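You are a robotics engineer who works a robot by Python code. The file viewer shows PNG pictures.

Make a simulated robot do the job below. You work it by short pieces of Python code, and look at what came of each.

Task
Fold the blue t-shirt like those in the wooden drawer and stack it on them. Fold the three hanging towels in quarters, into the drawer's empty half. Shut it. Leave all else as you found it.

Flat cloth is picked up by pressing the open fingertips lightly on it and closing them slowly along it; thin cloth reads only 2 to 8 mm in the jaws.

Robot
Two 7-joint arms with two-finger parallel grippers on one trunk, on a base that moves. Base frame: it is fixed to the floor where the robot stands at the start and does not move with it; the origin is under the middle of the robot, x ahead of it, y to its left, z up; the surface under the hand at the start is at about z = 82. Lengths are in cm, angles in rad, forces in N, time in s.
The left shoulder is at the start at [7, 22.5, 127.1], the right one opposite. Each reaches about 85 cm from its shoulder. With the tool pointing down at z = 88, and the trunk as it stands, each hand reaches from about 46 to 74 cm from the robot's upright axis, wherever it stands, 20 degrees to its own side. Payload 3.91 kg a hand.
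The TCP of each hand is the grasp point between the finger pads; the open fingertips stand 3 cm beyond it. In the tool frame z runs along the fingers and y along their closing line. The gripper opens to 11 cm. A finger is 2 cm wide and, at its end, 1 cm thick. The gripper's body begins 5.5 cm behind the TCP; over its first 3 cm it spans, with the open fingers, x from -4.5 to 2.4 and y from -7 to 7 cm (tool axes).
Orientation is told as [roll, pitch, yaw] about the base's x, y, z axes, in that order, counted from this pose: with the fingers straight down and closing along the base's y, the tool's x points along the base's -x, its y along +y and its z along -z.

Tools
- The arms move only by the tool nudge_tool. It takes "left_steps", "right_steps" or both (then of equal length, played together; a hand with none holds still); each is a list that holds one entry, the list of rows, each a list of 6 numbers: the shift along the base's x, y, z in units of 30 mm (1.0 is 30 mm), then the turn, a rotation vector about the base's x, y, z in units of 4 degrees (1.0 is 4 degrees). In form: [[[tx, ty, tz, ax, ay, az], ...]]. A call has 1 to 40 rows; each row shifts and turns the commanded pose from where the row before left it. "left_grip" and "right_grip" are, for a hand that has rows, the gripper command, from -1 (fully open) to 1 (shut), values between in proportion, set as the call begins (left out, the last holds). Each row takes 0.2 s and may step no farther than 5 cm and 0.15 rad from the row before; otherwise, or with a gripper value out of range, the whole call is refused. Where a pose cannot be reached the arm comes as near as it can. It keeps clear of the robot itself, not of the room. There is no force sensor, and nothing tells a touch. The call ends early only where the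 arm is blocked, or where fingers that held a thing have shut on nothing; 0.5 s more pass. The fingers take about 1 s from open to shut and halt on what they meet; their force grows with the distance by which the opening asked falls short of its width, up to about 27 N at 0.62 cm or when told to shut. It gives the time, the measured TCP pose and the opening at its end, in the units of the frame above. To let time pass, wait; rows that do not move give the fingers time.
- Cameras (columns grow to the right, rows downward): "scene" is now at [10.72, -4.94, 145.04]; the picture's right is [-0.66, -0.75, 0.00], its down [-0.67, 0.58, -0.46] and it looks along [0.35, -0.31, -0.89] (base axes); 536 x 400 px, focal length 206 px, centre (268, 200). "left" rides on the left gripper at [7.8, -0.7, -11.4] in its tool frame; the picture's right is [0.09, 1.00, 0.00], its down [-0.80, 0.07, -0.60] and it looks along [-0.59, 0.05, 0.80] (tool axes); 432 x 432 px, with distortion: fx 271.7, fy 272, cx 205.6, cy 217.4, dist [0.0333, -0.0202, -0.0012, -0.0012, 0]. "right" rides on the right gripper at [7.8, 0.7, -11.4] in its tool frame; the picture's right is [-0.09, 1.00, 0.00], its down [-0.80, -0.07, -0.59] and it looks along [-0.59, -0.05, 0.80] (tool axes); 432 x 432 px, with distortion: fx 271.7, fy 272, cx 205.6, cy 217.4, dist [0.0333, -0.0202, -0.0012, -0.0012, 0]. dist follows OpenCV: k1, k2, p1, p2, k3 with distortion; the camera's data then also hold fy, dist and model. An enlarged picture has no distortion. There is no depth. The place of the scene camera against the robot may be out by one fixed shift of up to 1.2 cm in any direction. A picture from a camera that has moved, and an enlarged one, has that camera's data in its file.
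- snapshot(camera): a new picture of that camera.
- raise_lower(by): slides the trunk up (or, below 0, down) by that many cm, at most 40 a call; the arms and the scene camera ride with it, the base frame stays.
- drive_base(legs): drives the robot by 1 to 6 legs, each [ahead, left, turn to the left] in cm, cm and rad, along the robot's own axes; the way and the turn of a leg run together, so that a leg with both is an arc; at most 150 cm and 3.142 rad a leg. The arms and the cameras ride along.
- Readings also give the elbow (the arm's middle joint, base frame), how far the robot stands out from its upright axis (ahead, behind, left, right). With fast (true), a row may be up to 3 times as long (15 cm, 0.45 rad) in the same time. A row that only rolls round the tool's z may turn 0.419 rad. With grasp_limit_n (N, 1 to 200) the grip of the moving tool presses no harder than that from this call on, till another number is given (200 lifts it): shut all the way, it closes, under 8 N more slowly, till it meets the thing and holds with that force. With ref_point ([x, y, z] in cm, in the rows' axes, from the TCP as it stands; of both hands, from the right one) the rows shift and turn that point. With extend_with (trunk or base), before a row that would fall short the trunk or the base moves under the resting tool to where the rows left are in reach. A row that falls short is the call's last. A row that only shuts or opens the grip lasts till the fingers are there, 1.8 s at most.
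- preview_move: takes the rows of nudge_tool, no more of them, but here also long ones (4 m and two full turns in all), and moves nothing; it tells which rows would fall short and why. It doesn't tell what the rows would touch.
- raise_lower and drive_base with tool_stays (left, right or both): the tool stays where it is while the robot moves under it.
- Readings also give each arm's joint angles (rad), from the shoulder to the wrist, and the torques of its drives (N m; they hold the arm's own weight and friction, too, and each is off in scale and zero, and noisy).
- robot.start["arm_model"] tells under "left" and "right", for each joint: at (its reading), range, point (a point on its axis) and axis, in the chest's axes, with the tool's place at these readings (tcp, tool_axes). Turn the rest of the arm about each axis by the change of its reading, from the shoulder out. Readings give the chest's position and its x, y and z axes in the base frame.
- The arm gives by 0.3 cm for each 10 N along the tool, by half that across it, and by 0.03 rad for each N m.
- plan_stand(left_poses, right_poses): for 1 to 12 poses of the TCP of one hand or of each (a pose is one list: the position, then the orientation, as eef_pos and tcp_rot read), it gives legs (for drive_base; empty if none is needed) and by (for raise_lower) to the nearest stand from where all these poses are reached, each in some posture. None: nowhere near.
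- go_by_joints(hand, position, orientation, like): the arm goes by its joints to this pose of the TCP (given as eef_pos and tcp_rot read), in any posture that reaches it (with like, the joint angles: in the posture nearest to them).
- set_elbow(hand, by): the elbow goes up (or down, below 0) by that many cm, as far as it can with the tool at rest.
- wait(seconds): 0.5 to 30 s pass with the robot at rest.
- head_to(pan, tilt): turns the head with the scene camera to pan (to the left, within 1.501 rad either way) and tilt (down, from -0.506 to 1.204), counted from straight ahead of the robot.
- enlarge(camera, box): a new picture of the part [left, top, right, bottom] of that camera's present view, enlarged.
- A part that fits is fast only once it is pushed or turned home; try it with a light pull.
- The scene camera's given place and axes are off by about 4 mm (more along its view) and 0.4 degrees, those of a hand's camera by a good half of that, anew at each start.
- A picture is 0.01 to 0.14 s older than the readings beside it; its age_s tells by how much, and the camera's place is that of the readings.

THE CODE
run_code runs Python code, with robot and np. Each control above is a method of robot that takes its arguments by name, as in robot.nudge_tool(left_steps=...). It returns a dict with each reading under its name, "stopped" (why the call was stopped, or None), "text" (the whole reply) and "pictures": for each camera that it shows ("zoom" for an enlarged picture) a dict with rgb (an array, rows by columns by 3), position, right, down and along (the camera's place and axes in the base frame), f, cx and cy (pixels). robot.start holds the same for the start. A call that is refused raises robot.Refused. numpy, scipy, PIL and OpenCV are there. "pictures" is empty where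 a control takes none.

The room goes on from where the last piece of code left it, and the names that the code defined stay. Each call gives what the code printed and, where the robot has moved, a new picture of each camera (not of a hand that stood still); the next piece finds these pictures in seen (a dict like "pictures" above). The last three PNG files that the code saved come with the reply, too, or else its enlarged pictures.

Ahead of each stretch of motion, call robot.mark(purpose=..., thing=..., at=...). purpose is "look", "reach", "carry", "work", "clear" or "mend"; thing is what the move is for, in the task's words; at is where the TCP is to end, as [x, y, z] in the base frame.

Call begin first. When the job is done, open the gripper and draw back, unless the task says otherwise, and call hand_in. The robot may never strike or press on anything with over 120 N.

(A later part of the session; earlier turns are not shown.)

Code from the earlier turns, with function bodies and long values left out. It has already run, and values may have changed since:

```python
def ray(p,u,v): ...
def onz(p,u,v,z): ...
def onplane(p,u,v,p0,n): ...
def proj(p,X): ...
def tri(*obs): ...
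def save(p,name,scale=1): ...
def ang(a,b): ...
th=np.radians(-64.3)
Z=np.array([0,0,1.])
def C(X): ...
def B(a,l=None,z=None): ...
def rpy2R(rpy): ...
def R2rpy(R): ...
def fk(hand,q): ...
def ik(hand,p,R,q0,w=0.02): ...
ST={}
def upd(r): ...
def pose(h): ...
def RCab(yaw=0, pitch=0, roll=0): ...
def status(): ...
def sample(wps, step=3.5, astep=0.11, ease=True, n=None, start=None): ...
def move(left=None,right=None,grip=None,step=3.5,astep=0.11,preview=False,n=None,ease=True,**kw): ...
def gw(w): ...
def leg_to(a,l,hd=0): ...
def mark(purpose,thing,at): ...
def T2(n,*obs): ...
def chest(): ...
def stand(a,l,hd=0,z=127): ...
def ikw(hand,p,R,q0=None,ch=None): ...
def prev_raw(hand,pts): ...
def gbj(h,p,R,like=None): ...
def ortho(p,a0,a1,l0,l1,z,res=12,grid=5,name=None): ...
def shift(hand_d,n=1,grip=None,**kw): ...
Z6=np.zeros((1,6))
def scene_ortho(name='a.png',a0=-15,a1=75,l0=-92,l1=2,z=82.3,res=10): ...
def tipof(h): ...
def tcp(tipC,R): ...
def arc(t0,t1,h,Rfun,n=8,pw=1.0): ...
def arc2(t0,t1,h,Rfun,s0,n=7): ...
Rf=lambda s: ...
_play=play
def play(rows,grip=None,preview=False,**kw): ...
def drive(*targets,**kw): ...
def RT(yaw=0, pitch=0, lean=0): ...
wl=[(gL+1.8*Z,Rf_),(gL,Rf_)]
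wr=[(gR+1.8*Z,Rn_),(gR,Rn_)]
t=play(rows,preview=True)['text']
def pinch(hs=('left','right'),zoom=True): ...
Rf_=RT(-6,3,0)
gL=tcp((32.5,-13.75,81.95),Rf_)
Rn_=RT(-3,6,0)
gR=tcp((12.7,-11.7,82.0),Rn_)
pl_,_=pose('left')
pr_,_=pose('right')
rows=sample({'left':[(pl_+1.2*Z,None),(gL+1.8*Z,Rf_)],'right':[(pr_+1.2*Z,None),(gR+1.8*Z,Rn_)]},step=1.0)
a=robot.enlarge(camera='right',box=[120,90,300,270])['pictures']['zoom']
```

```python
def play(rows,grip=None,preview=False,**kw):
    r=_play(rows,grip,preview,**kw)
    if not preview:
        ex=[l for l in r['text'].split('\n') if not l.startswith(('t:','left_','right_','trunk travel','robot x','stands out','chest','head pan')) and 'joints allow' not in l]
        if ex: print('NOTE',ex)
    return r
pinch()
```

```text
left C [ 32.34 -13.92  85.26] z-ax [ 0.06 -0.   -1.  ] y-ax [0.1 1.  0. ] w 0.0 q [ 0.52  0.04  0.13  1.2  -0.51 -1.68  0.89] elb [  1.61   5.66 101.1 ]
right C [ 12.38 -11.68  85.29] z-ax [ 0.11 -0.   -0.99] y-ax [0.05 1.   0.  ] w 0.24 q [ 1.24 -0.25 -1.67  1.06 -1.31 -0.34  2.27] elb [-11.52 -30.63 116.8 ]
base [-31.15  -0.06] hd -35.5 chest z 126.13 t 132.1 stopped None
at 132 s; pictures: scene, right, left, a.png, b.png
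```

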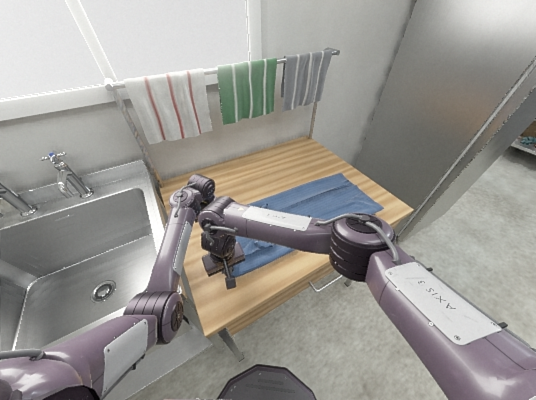

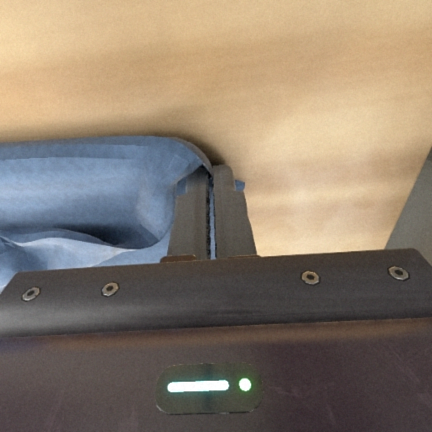

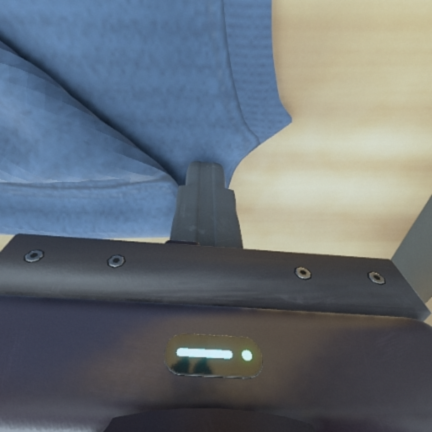

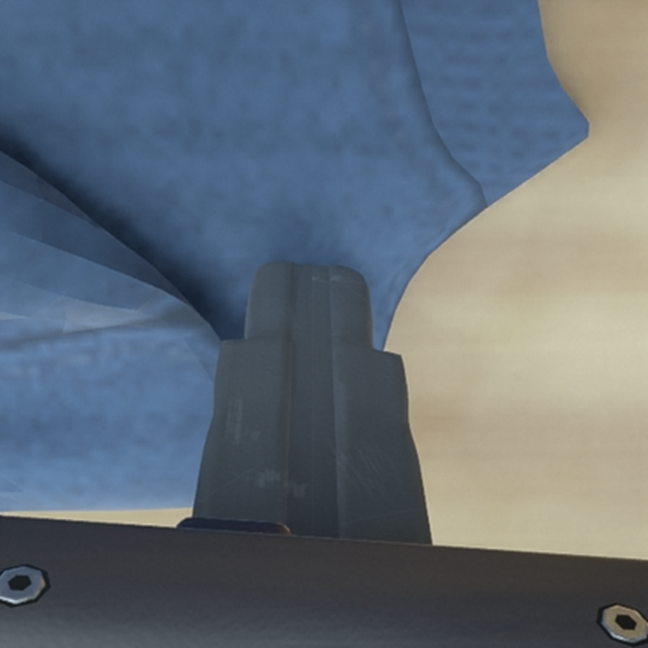

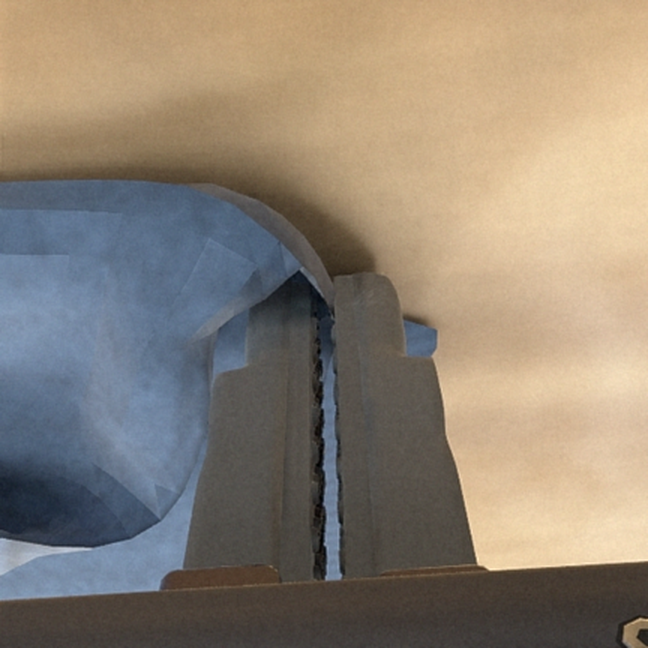

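```python
pl_,Rl=pose('left')
move(left=[(pl_+1.3*Z,None),(B(31,-14.6,87.3),RT(-3,2,0))],step=1.2)
play({'left':Z6},grip={'left':gw(4.8)},grasp_limit_n=200)
status()
ortho(robot.snapshot(camera='left')['pictures']['left'],24,42,-26,-4,82.3,res=30,grid=2,name='a.png');
```

```text
left C [ 31.07 -14.52  87.  ] z-ax [ 0.02  0.   -1.  ] y-ax [0.05 1.   0.  ] w 4.83 q [ 0.52 -0.    0.15  1.26 -0.48 -1.76  0.91] elb [  0.78   4.62 101.  ]
right C [ 12.38 -11.68  85.29] z-ax [ 0.11 -0.   -0.99] y-ax [0.05 1.   0.  ] w 0.24 q [ 1.24 -0.25 -1.67  1.06 -1.31 -0.34  2.27] elb [-11.57 -30.72 116.8 ]
base [-31.15  -0.06] hd -35.5 chest z 126.13 t 135.0 stopped None
at 135 s; pictures: scene, left, a.png
```

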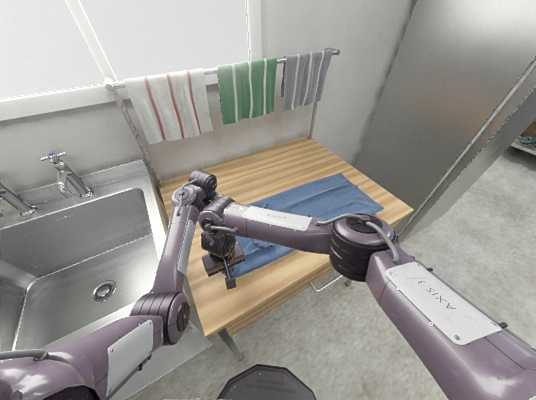

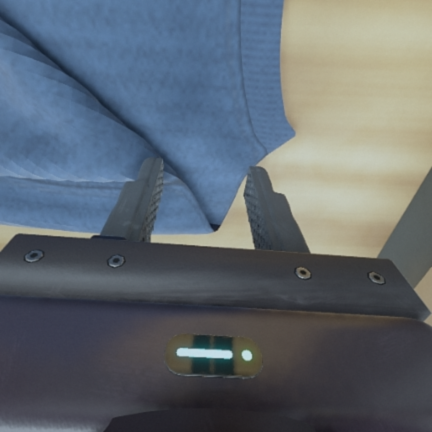

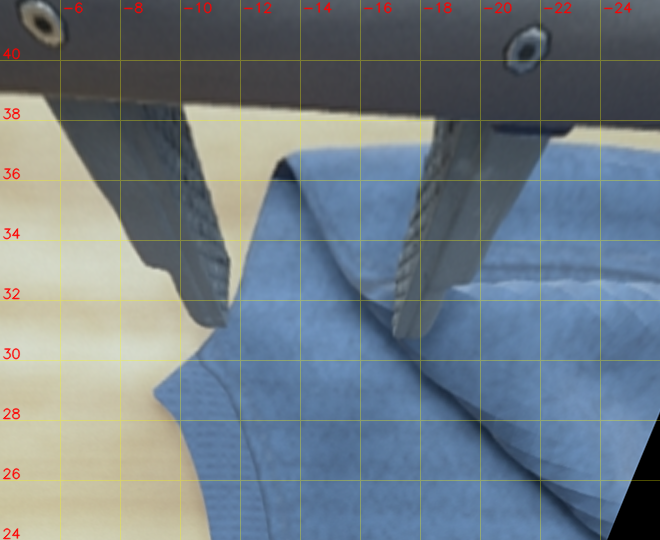

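```python
Rf_=RT(3,0,0);gL=tcp((30.4,-14.35,81.88),Rf_)
mark('mend','blue t-shirt, far shoulder',gL)
move(left=[(gL+1.0*Z,Rf_),(gL,Rf_)],grip={'left':gw(4.5)},step=0.9)
print(tipof('left'))
pinch(('left',))
```

```text
[ 30.4  -14.38  82.33]
left C [ 30.41 -14.48  85.39] z-ax [ 0.01 -0.   -1.  ] y-ax [-0.05  1.   -0.  ] w 1.02 q [ 0.5   0.    0.14  1.24 -0.43 -1.74  0.97] elb [  0.37   4.93 100.7 ]
right C [ 12.36 -11.67  85.3 ] z-ax [ 0.11  0.   -0.99] y-ax [0.05 1.   0.01] w 0.24 q [ 1.24 -0.25 -1.67  1.06 -1.31 -0.34  2.27] elb [-11.52 -30.63 116.8 ]
base [-31.15  -0.06] hd -35.5 chest z 126.14 t 139.9 stopped None
at 140 s; pictures: scene, left, a.png
```

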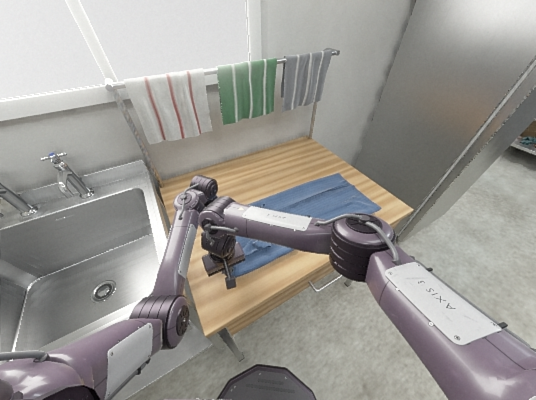

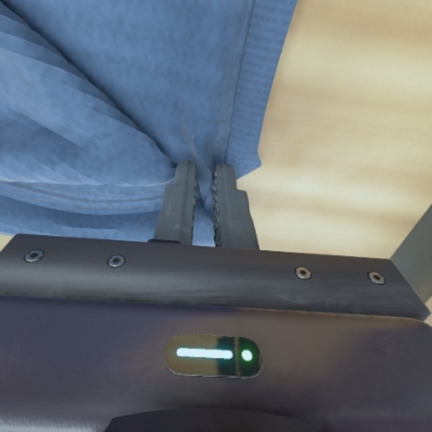

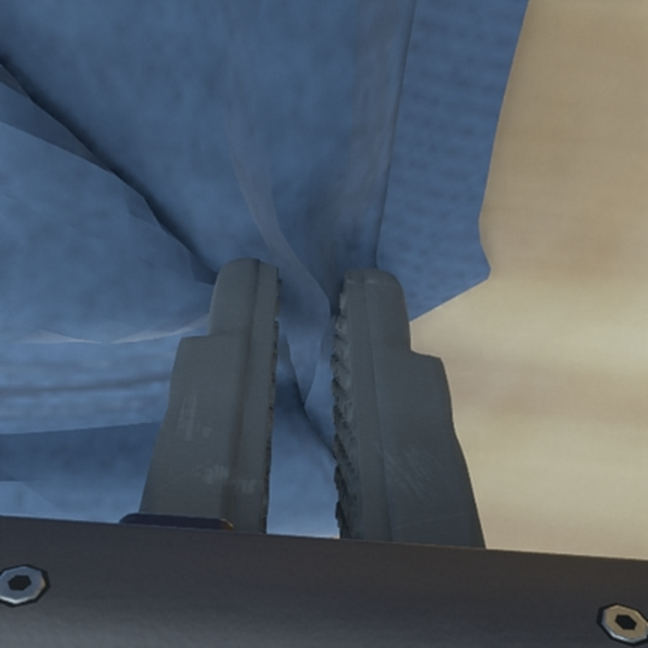

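```python
play({'left':Z6,'right':Z6},grip={'left':1,'right':1},grasp_limit_n=200)
print(ST['left_width'],ST['right_width'])
tl0=tipof('left');tr0=tipof('right')
def wp(t,R): return (tcp(t,R),R)
wl=[wp(tl0+[0,-1.5,4],RT(0,3,0)),wp(tl0+[-0.7,-13,18],RT(-3,12,5))]
wr=[wp(tr0+[0,-1.5,4],RT(-3,6,0)),wp(tr0+[-0.7,-13,18],RT(-3,12,5))]
rows=sample({'left':wl,'right':wr},step=2.0)
t=play(rows,preview=True)['text']
if 'every row' in t:
    mark('work','blue t-shirt, fold the collar half over the hem half',B(28,-78,86.5))
    play(rows);status()
    a=robot.enlarge(camera='scene',box=[170,130,430,325])['pictures']['zoom'];save(a,'a.png',1.8)
```

```text
0.48 0.24
every row is in reach
left C [ 29.06 -27.59 102.82] z-ax [ 0.21  0.09 -0.97] y-ax [0.05 0.99 0.1 ] w 0.37 q [ 0.86 -0.1  -0.18  1.16 -0.38 -1.97  1.1 ] elb [  4.74  -2.61 108.3 ]
right C [ 11.38 -24.97 102.95] z-ax [ 0.2   0.08 -0.98] y-ax [0.05 0.99 0.1 ] w 0.2 q [ 1.79  0.21 -1.75  1.58 -1.23  0.13  2.41] elb [-17.87 -43.12 132.2 ]
base [-31.15  -0.06] hd -35.5 chest z 126.11 t 145.3 stopped None
at 145 s; pictures: scene, right, left, a.png
```

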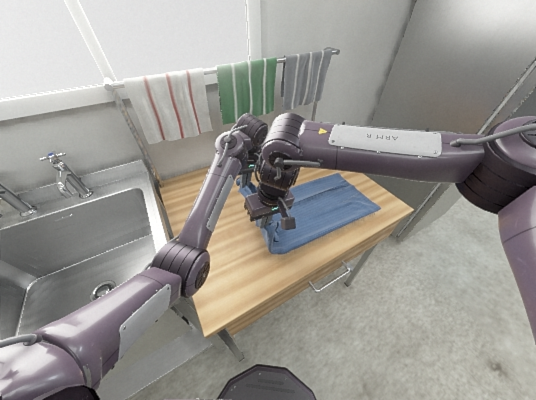

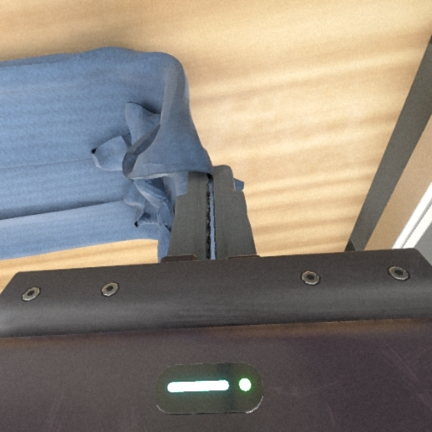

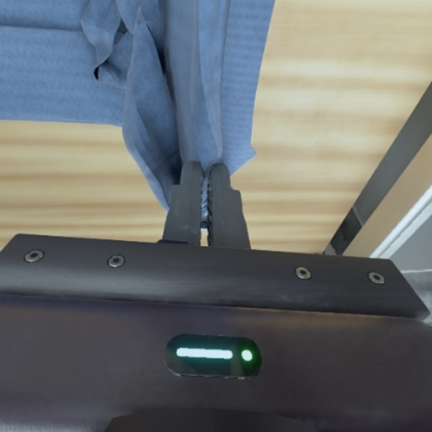

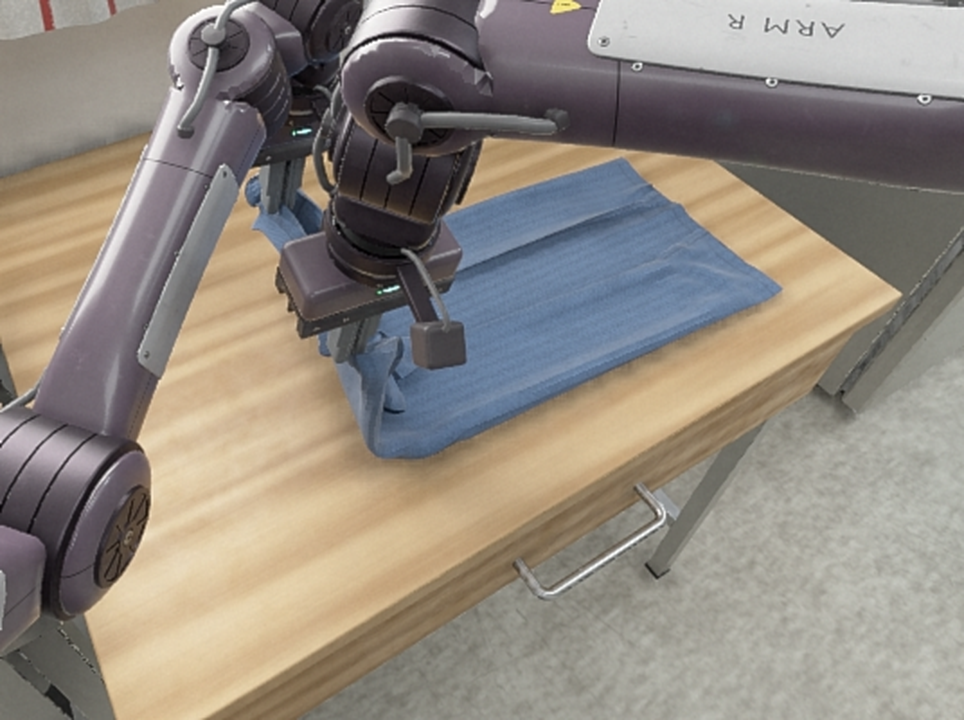

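```python
zz=scene_ortho('b.png',a0=-2,a1=45,res=11)
print(C(onz(a,623/1.8,157/1.8,82.5)),C(onz(a,782/1.8,289/1.8,82.5)))
b=C([*ST['robot x, y, heading'][:2],0]);hd=np.degrees(ST['robot x, y, heading'][2]-th)
drive((b[0]-1.5,b[1]-35,hd))
status()
a=robot.enlarge(camera='scene',box=[130,130,390,325])['pictures']['zoom'];save(a,'a.png',1.8)
```

```text
[ 33.55 -78.2   82.5 ] [  6.88 -77.07  82.5 ]
left C [ 28.02 -61.9  102.83] z-ax [ 0.21  0.09 -0.97] y-ax [0.05 0.99 0.1 ] w 0.37 q [ 0.86 -0.1  -0.18  1.16 -0.38 -1.97  1.1 ] elb [  3.64 -36.93 108.3 ]
right C [ 10.32 -59.32 102.92] z-ax [ 0.2   0.08 -0.98] y-ax [0.05 0.99 0.1 ] w 0.2 q [ 1.79  0.21 -1.75  1.58 -1.23  0.13  2.41] elb [-18.78 -77.53 132.2 ]
base [-32.58 -34.37] hd -35.2 chest z 126.11 t 148.2 stopped None
at 148 s; pictures: scene, right, left, b.png, a.png
```

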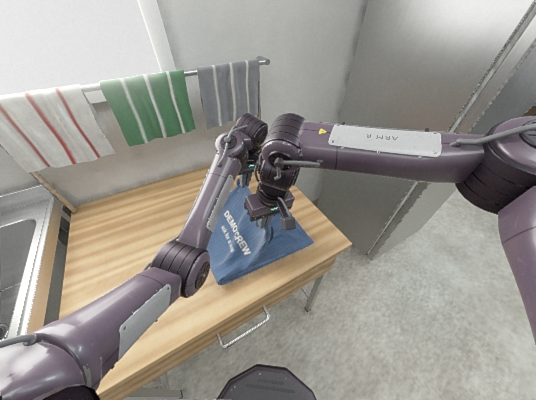

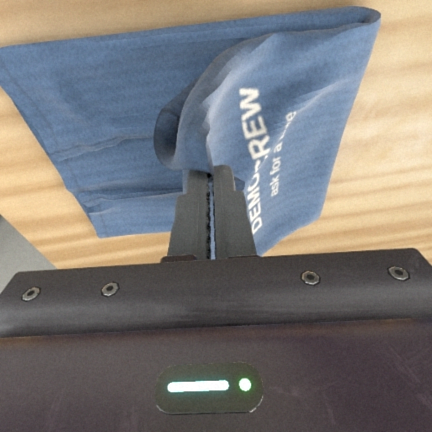

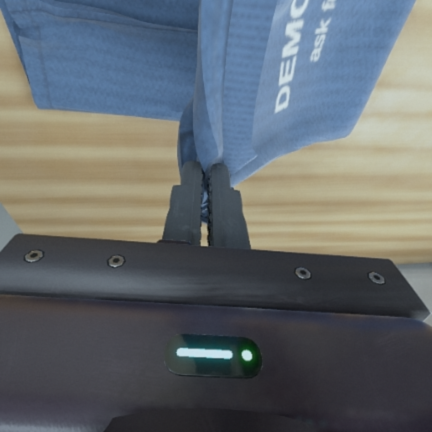

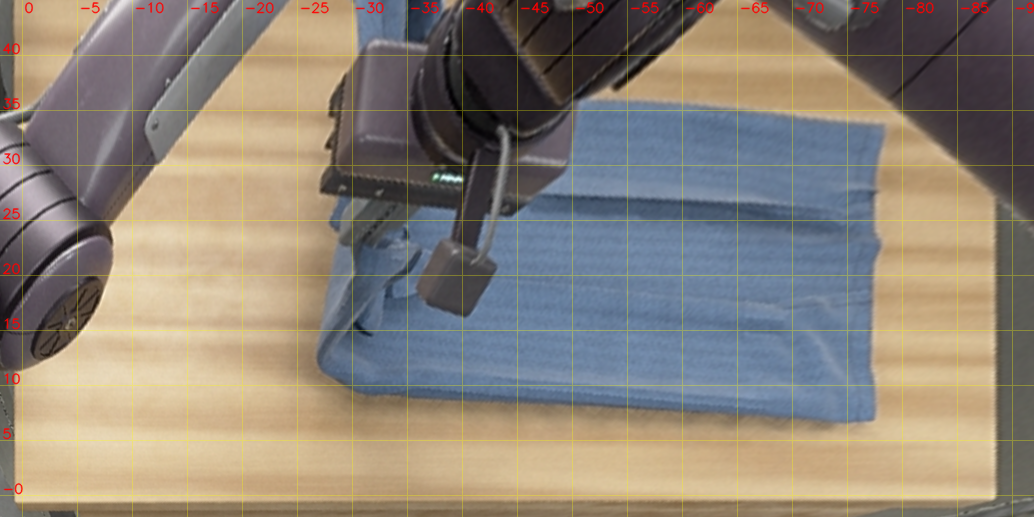

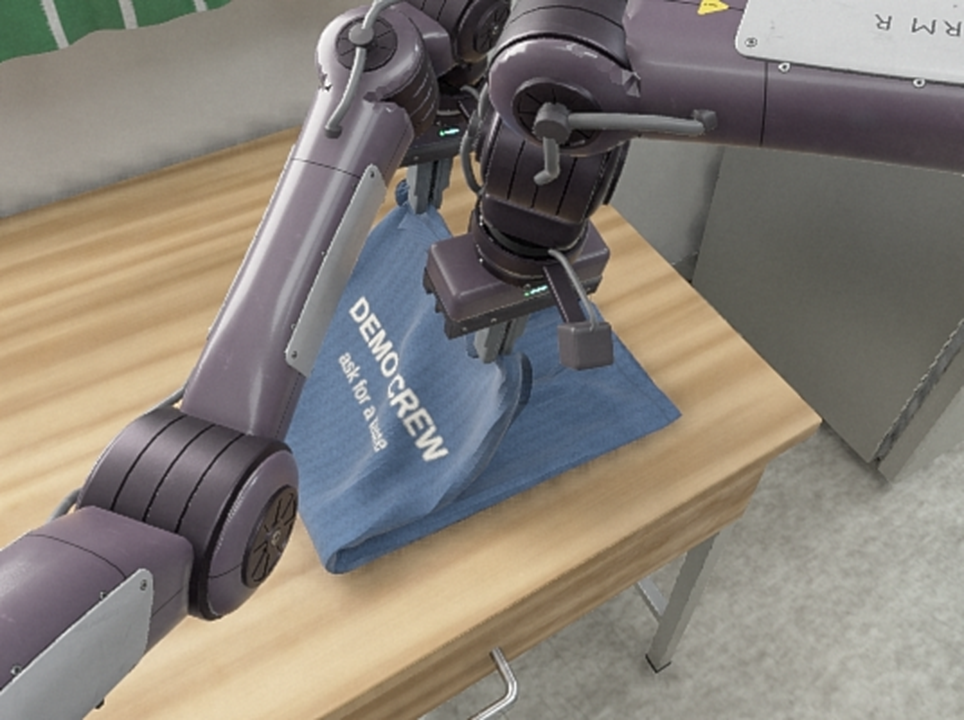

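```python
pl=seen['left'];pr=seen['right']
print('hem far',C(onz(pl,37,107,82.5)),'fold far',C(onz(pl,350,135,83.2)))
print('hem near',C(onz(pr,0,46,82.5)),C(onz(a,682/1.8,413/1.8,82.5)),'fold near',C(onz(pr,381,13,83.4)),C(onz(a,326/1.8,568/1.8,83)),'hem far',C(onz(pr,99,237,82.5)))
drive((-22,-47,-35),tool_stays='both')
status()
zz=scene_ortho('b.png',a0=-2,a1=45,l1=-25,res=14)
```

```text
hem far [ 33.14 -77.91  82.5 ] fold far [ 36.33 -41.32  83.2 ]
hem near [  6.34 -75.23  82.5 ] [  6.94 -77.03  82.5 ] fold near [  9.12 -40.35  83.4 ] [  9.51 -41.56  83.  ] hem far [ 33.8  -78.04  82.5 ]
NOTE ['cut short: leg 1'] None
left C [ 27.88 -61.73 102.9 ] z-ax [ 0.21  0.09 -0.97] y-ax [0.04 0.99 0.1 ] w 0.37 q [ 0.78 -0.1  -0.16  1.3  -0.39 -2.03  1.09] elb [  3.89 -37.83 106.3 ]
right C [ 10.19 -59.14 103.  ] z-ax [ 0.2   0.08 -0.98] y-ax [0.05 0.99 0.09] w 0.2 q [ 1.78  0.22 -1.73  1.66 -1.24  0.1   2.48] elb [-17.26 -79.48 132.1 ]
base [-31.22 -36.69] hd -35.5 chest z 126.12 t 149.5 stopped None
at 150 s; pictures: scene, b.png
```

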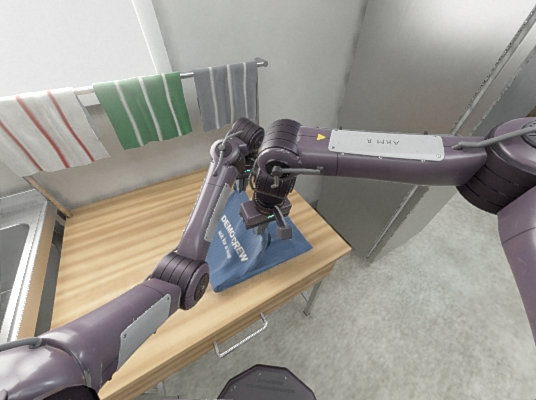

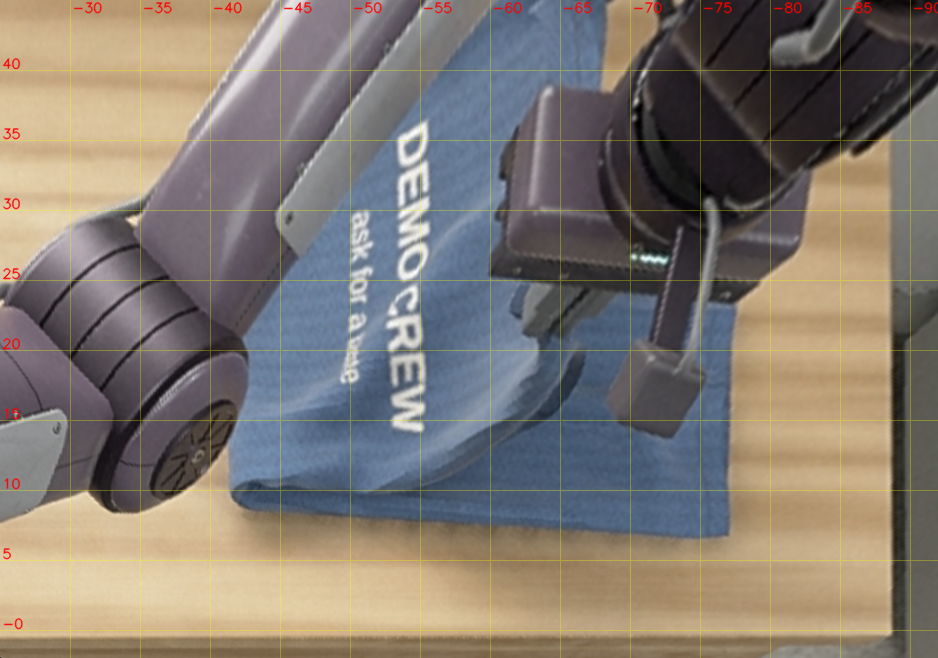

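```python
tl=tipof('left');tr=tipof('right');print(tl,tr)
wl=[wp((28.2,-65,91),RT(-3,12,10))];wr=[wp((10.2,-66.5,91),RT(-3,10,12))]
rows=sample({'left':wl,'right':wr},step=2.0)
t=play(rows,preview=True)['text']
if 'every row' in t:
    play(rows)
    b=C([*ST['robot x, y, heading'][:2],0]);hd=np.degrees(ST['robot x, y, heading'][2]-th)
    drive((b[0]-0.3,b[1]-6.5,hd))
    status();print(tipof('left'),tipof('right'))
    zz=scene_ortho('b.png',a0=-2,a1=45,l1=-25,res=14)
```

```text
[ 28.5  -61.45  99.98] [ 10.79 -58.89 100.07]
every row is in reach
left C [ 27.27 -72.28  93.85] z-ax [ 0.21  0.17 -0.96] y-ax [0.05 0.98 0.18] w 0.37 q [ 0.83 -0.09 -0.35  0.96 -0.33 -1.79  1.17] elb [  4.26 -44.89 107.8 ]
right C [  9.34 -73.81  93.77] z-ax [ 0.17  0.21 -0.96] y-ax [0.05 0.97 0.22] w 0.2 q [ 1.6   0.39 -1.84  1.53 -1.05  0.12  2.19] elb [-21.14 -89.82 126.9 ]
base [-31.55 -43.02] hd -35.5 chest z 126.53 t 153.2 stopped None
[ 27.91 -71.77  90.96] [  9.85 -73.19  90.88]
at 153 s; pictures: scene, right, left, b.png
```

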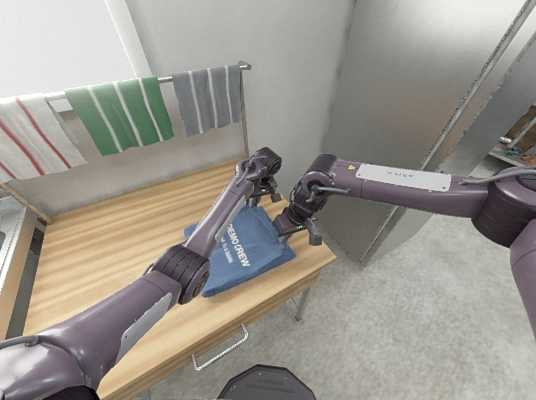

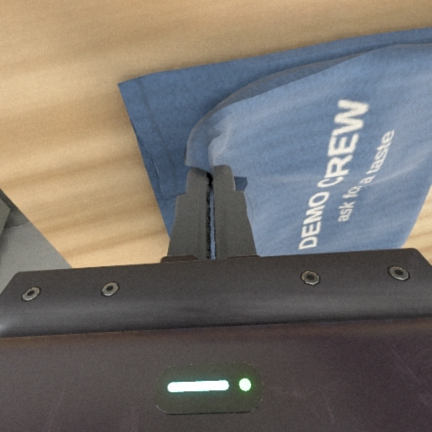

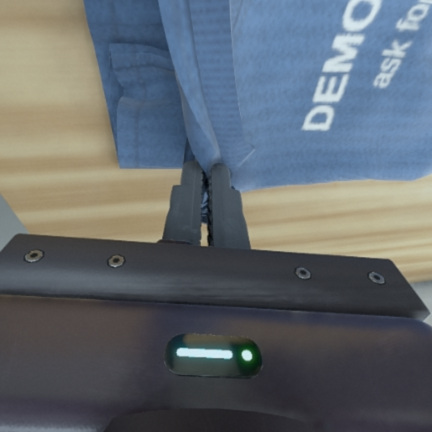

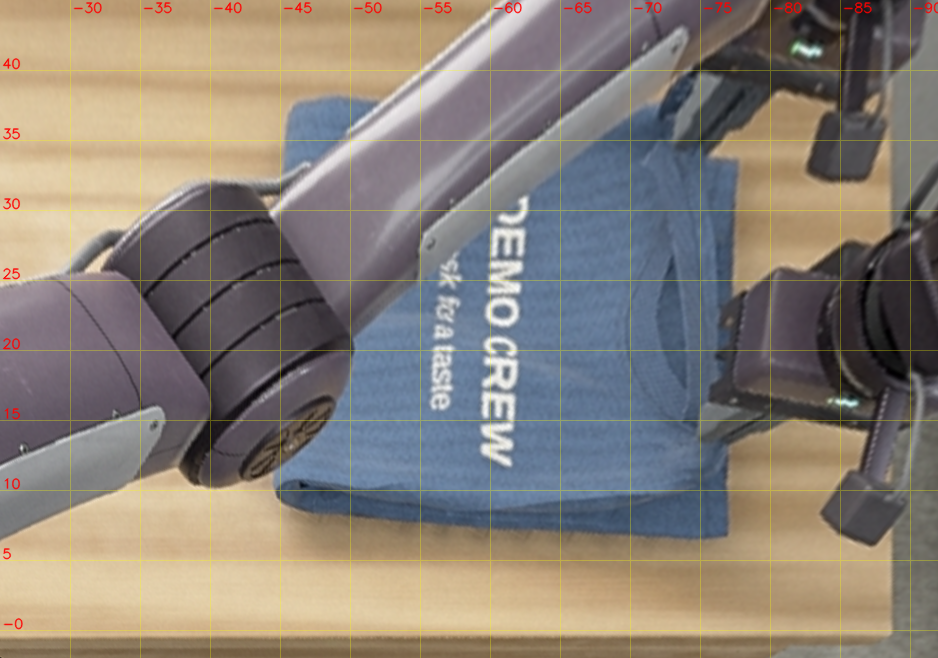

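```python
wl=[wp((27.8,-73.3,87),RT(-3,12,12)),wp((27.7,-74.0,84.0),RT(-3,12,14))];wr=[wp((9.6,-75.6,87),RT(-3,8,20)),wp((9.5,-76.6,83.8),RT(-3,6,28))]
rows=sample({'left':wl,'right':wr},step=1.6)
t=play(rows,preview=True)['text']
if 'every row' in t:
    play(rows)
    status();print(tipof('left'),tipof('right'))
    zz=scene_ortho('b.png',a0=-2,a1=45,l1=-25,res=14)
```

```text
every row is in reach
left C [ 27.16 -74.65  86.86] z-ax [ 0.21  0.23 -0.95] y-ax [0.06 0.97 0.25] w 0.37 q [ 0.99 -0.18 -0.49  0.47 -0.22 -1.53  1.16] elb [  4.44 -48.64 112.  ]
right C [  9.25 -77.91  86.53] z-ax [ 0.11  0.47 -0.88] y-ax [0.06 0.88 0.47] w 0.2 q [ 1.42  0.37 -1.88  1.15 -0.96  0.47  1.89] elb [-21.1  -89.28 121.7 ]
base [-31.55 -43.  ] hd -35.5 chest z 126.54 t 155.4 stopped None
[ 27.79 -73.95  84.01] [  9.56 -76.5   83.9 ]
at 155 s; pictures: scene, right, left, b.png
```

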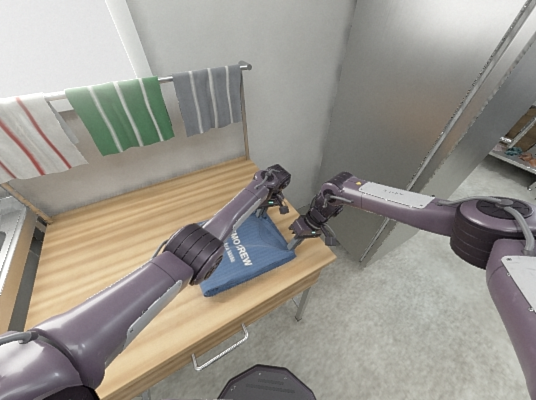

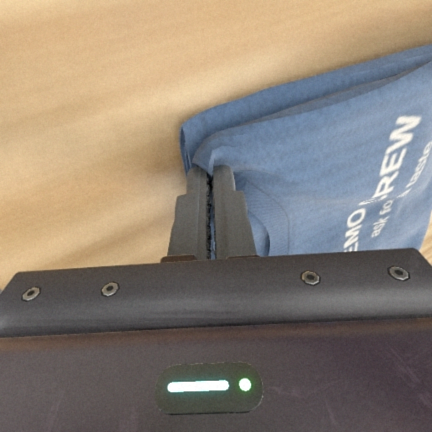

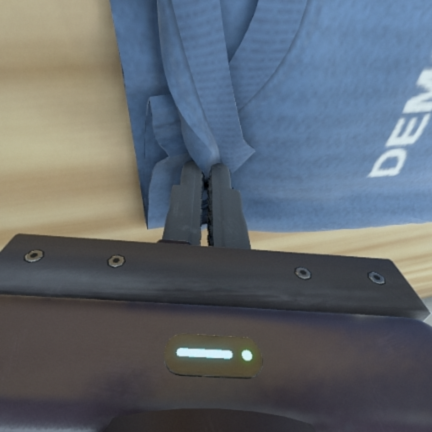

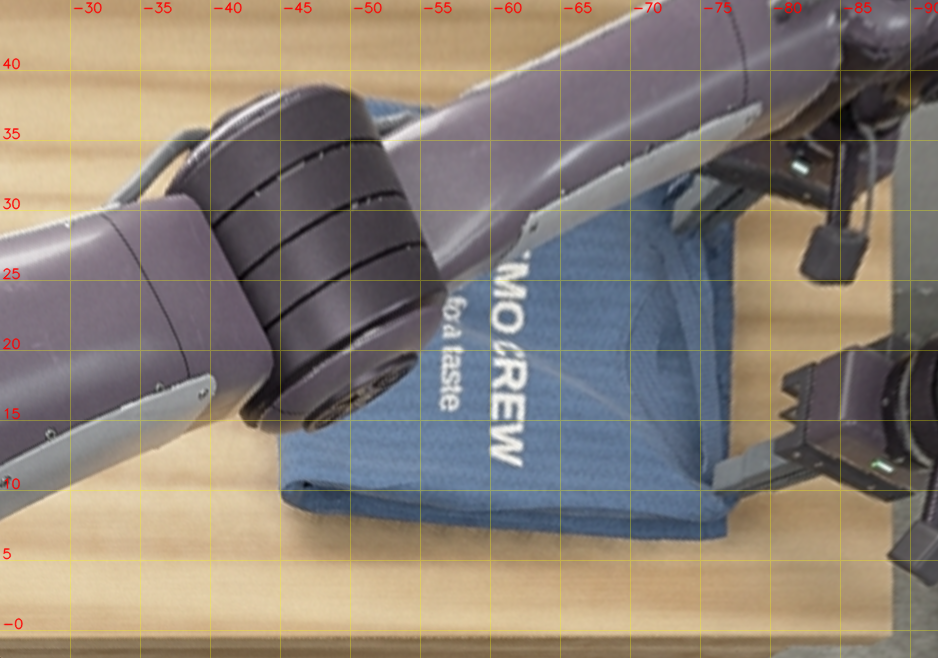

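```python
mark('clear','blue t-shirt, stroke the collar out',B(24,-80,92))
play({'left':Z6},grip={'left':gw(2.0)})
wl=[wp((27.6,-77,83.8),RT(-3,14,5)),wp((27.4,-80,83.7),RT(-3,18,-6)),wp((25,-80,90),RT(-3,18,-6))]
rows=sample({'left':wl},step=1.6)
t=play(rows,preview=True)['text']
if 'every row' in t:
    play(rows)
    status()
    a=robot.enlarge(camera='scene',box=[190,180,330,305])['pictures']['zoom'];save(a,'a.png',1.8)
```

```text
every row is in reach
left C [ 24.06 -79.71  92.83] z-ax [ 0.31 -0.1  -0.95] y-ax [ 0.05  0.99 -0.09] w 1.97 q [ 0.77 -0.13 -0.47  1.02 -0.19 -1.52  1.23] elb [  2.29 -45.27 106.6 ]
right C [  9.23 -77.92  86.52] z-ax [ 0.11  0.47 -0.88] y-ax [0.06 0.88 0.47] w 0.2 q [ 1.42  0.37 -1.88  1.15 -0.96  0.47  1.89] elb [-21.1  -89.28 121.7 ]
base [-31.54 -43.01] hd -35.5 chest z 126.53 t 159.5 stopped None
at 160 s; pictures: scene, left, a.png
```

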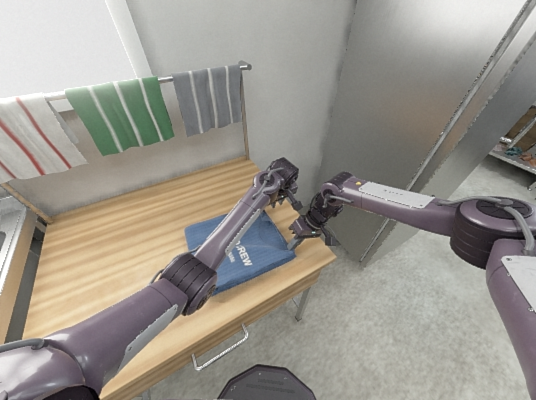

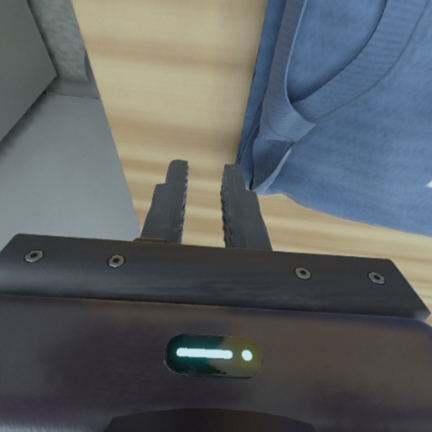

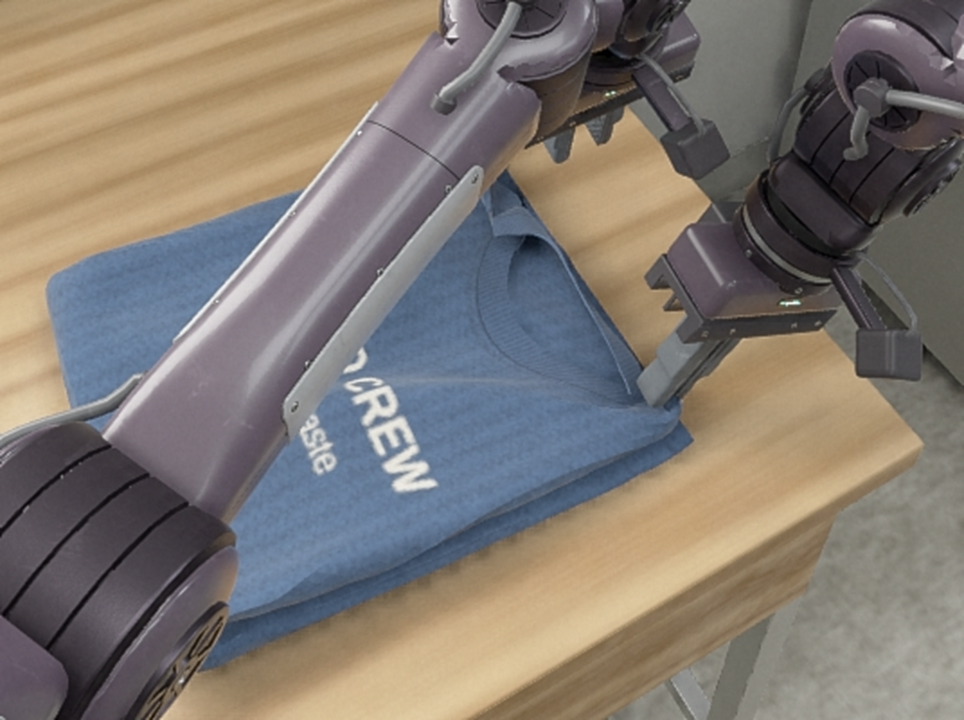

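```python
zl=robot.enlarge(camera='left',box=[210,20,430,240])['pictures']['zoom'];save(zl,'a.png',2)
play({'right':Z6},grip={'right':gw(1.8)})
wr=[wp((9.4,-79.5,84.2),RT(-3,6,28)),wp((7,-83,91),RT(-3,10,15))]
mark('clear','blue t-shirt',wr[-1][0])
move(right=wr,step=2)
status()
zk=robot.enlarge(camera='scene',box=[245,195,315,265])['pictures']['zoom'];save(zk,'b.png',2)
zl2=robot.enlarge(camera='left',box=[210,20,430,240])['pictures']['zoom'];save(zl2,'a.png',2)
```

```text
left C [ 24.07 -79.74  92.84] z-ax [ 0.31 -0.1  -0.95] y-ax [ 0.05  0.99 -0.09] w 1.97 q [ 0.77 -0.13 -0.47  1.02 -0.19 -1.52  1.23] elb [  2.29 -45.27 106.6 ]
right C [  6.42 -83.75  93.83] z-ax [ 0.18  0.25 -0.95] y-ax [0.05 0.96 0.26] w 1.84 q [ 1.62  0.59 -1.88  1.47 -1.04  0.26  1.95] elb [-26.37 -92.85 127.1 ]
base [-31.54 -43.01] hd -35.5 chest z 126.53 t 163.1 stopped None
at 163 s; pictures: scene, right, b.png, a.png
```

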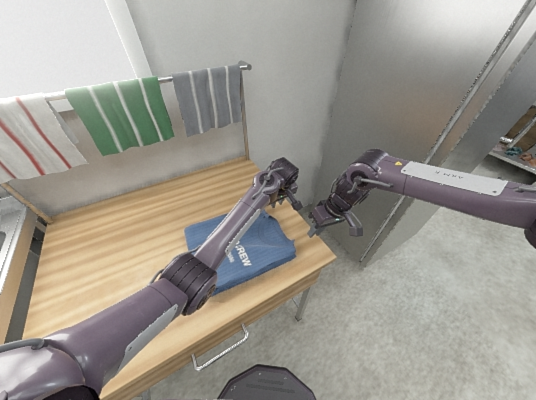

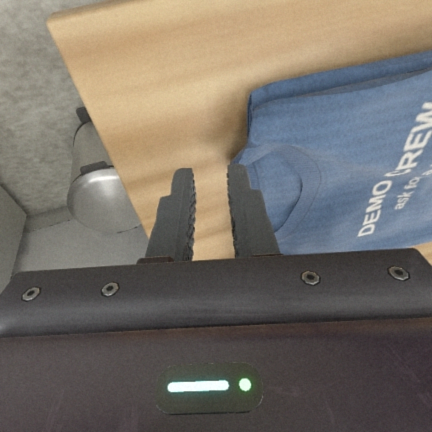

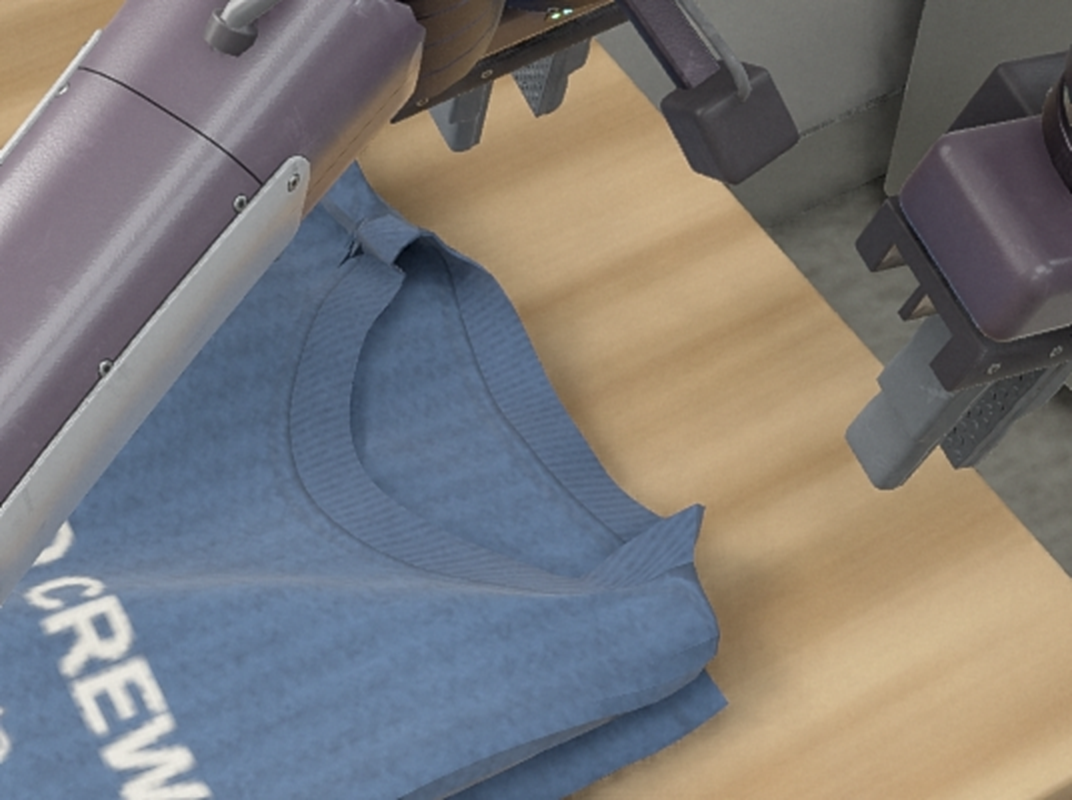

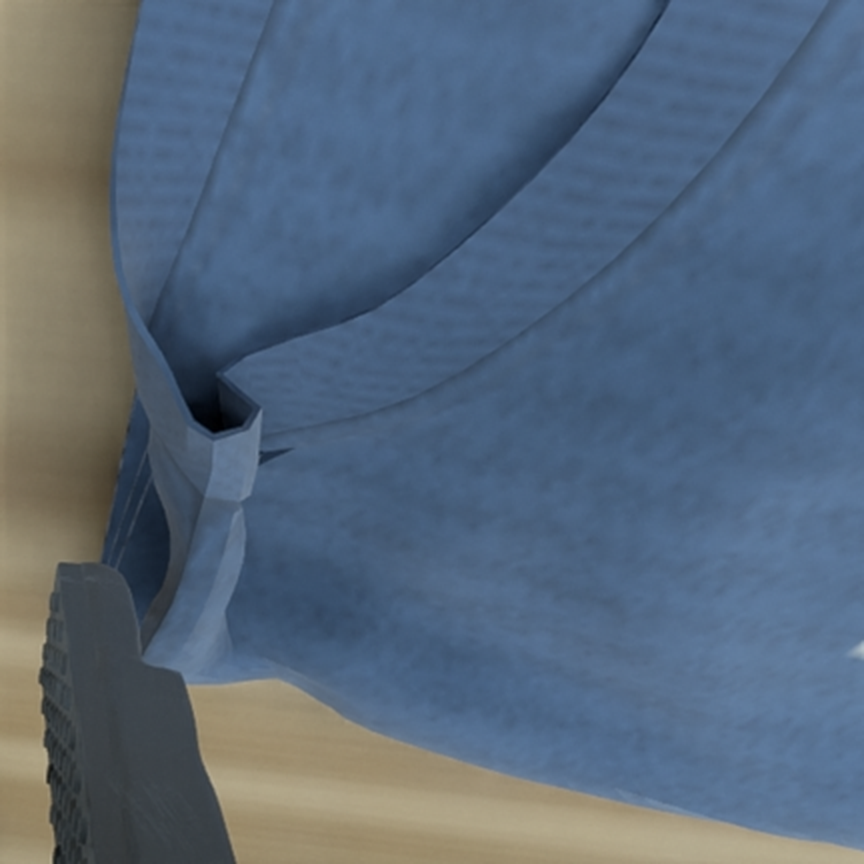

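```python
X=T2('tip',(zl2,250,425),(zk,400,250))
T2('tip b',(zl2,215,437),(zk,420,233))
T2('collar base',(zl2,220,375),(zk,402,277))
for z in (84,85,86,87): print(z,C(onz(zl2,250/2,425/2,z)),C(onz(zk,400/2,250/2,z)))
```

```text
tip [ 24.73 -75.8   85.12] [0.09 0.09]
tip b [ 24.52 -76.46  85.83] [0.09 0.09]
collar base [ 25.25 -76.17  82.9 ] [0.06 0.06]
84 [ 25.42 -75.59  84.  ] [ 25.63 -76.27  84.  ]
85 [ 24.7  -75.79  85.  ] [ 24.91 -75.87  85.  ]
86 [ 23.99 -75.99  86.  ] [ 24.2  -75.47  86.  ]
87 [ 23.28 -76.19  87.  ] [ 23.49 -75.06  87.  ]
at 163 s; pictures: none, as the robot has not moved
```

```python
wl=[wp((26,-73,89),RT(-3,16,0)),wp((26.2,-71.5,85.2),RT(-3,16,-4)),wp((26.2,-76,84.4),RT(-3,17,-8)),wp((26.2,-81,83.4),RT(-3,18,-12)),wp((22,-79,91),RT(-3,18,-10))]
rows=sample({'left':wl},step=2.0)
t=play(rows,preview=True)['text']
if 'every row' in t:
    mark('mend','blue t-shirt, stroke the collar tip flat',wl[-2][0])
    play(rows,grip={'left':gw(1.3)})
    status()
    zk=robot.enlarge(camera='scene',box=[245,195,315,265])['pictures']['zoom'];save(zk,'b.png',1.6)
```

```text
every row is in reach
left C [ 21.05 -78.44  93.87] z-ax [ 0.31 -0.16 -0.94] y-ax [ 0.05  0.99 -0.15] w 1.26 q [ 0.64 -0.1  -0.47  1.25 -0.21 -1.57  1.27] elb [  0.6  -43.02 103.7 ]
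right C [  6.44 -83.72  93.83] z-ax [ 0.18  0.25 -0.95] y-ax [0.05 0.96 0.26] w 1.84 q [ 1.62  0.59 -1.88  1.47 -1.04  0.26  1.95] elb [-26.37 -92.85 127.1 ]
base [-31.54 -43.01] hd -35.5 chest z 126.53 t 167.0 stopped None
at 167 s; pictures: scene, left, b.png
```

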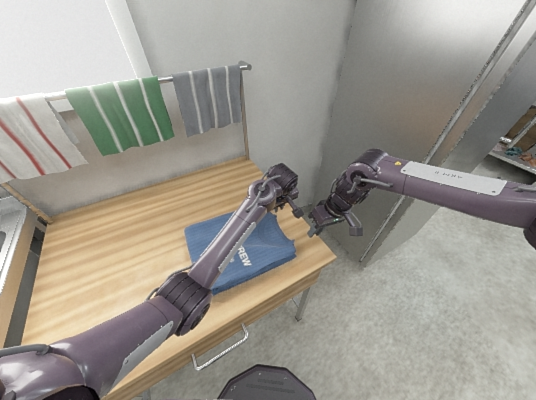

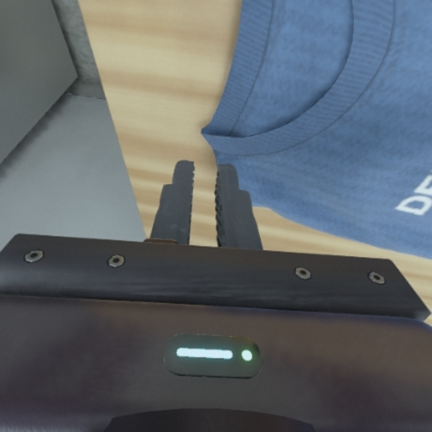

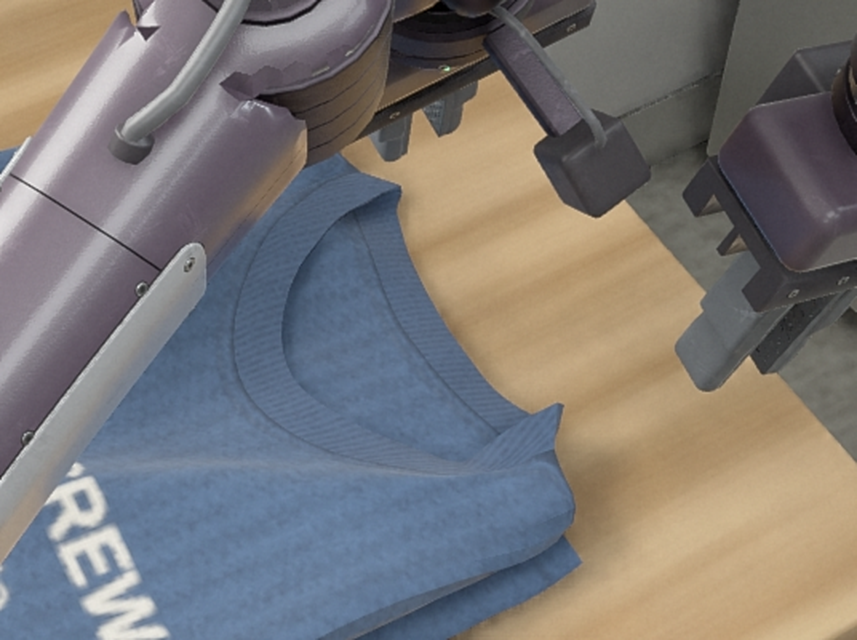

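```python
mark('reach','folded blue t-shirt, fold end',B(32,-47,85.5))
drive((-30,-33,-25))
status()
Rf_=RT(-3,8,-4);Rn_=RT(-3,10,-4)
wl=[wp((32,-46.5,88.5),Rf_)];wr=[wp((13.5,-46,88.5),Rn_)]
rows=sample({'left':wl+[wp((32,-46.5,83),Rf_)],'right':wr+[wp((13.5,-46,83),Rn_)]})
t=play(rows,preview=True)['text']
if 'every row' in t:
    move(left=wl,right=wr,grip={'left':gw(6),'right':gw(6)},step=3)
    status()
    ortho(robot.snapshot(camera='left')['pictures']['left'],22,42,-58,-36,83.5,res=30,grid=2,name='a.png')
    ortho(robot.snapshot(camera='right')['pictures']['right'],3,23,-58,-36,83.5,res=30,grid=2,name='b.png')
```

```text
left C [ 27.97 -58.76  93.88] z-ax [ 0.33 -0.11 -0.94] y-ax [-0.12  0.98 -0.15] w 1.26 q [ 0.64 -0.1  -0.47  1.25 -0.21 -1.57  1.27] elb [  1.62 -27.53 103.7 ]
right C [ 14.51 -66.52  93.88] z-ax [ 0.13  0.28 -0.95] y-ax [-0.12  0.96  0.26] w 1.84 q [ 1.62  0.59 -1.88  1.47 -1.04  0.26  1.95] elb [-16.17 -81.33 127.1 ]
base [-30.04 -33.35] hd -25.2 chest z 126.53 t 168.7 stopped None
every row is in reach
left C [ 31.63 -46.26  91.4 ] z-ax [ 0.14 -0.07 -0.99] y-ax [ 0.05  1.   -0.06] w 5.95 q [ 0.53 -0.09 -0.03  1.33 -0.46 -1.72  0.91] elb [  0.03 -25.54 101.8 ]
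right C [ 12.97 -45.73  91.46] z-ax [ 0.17 -0.07 -0.98] y-ax [ 0.05  1.   -0.06] w 5.98 q [ 1.57  0.   -1.86  1.53 -1.26 -0.18  2.71] elb [ -5.28 -67.71 125.9 ]
base [-30.05 -33.38] hd -25.2 chest z 126.53 t 171.1 stopped None
at 171 s; pictures: scene, right, left, a.png, b.png
```

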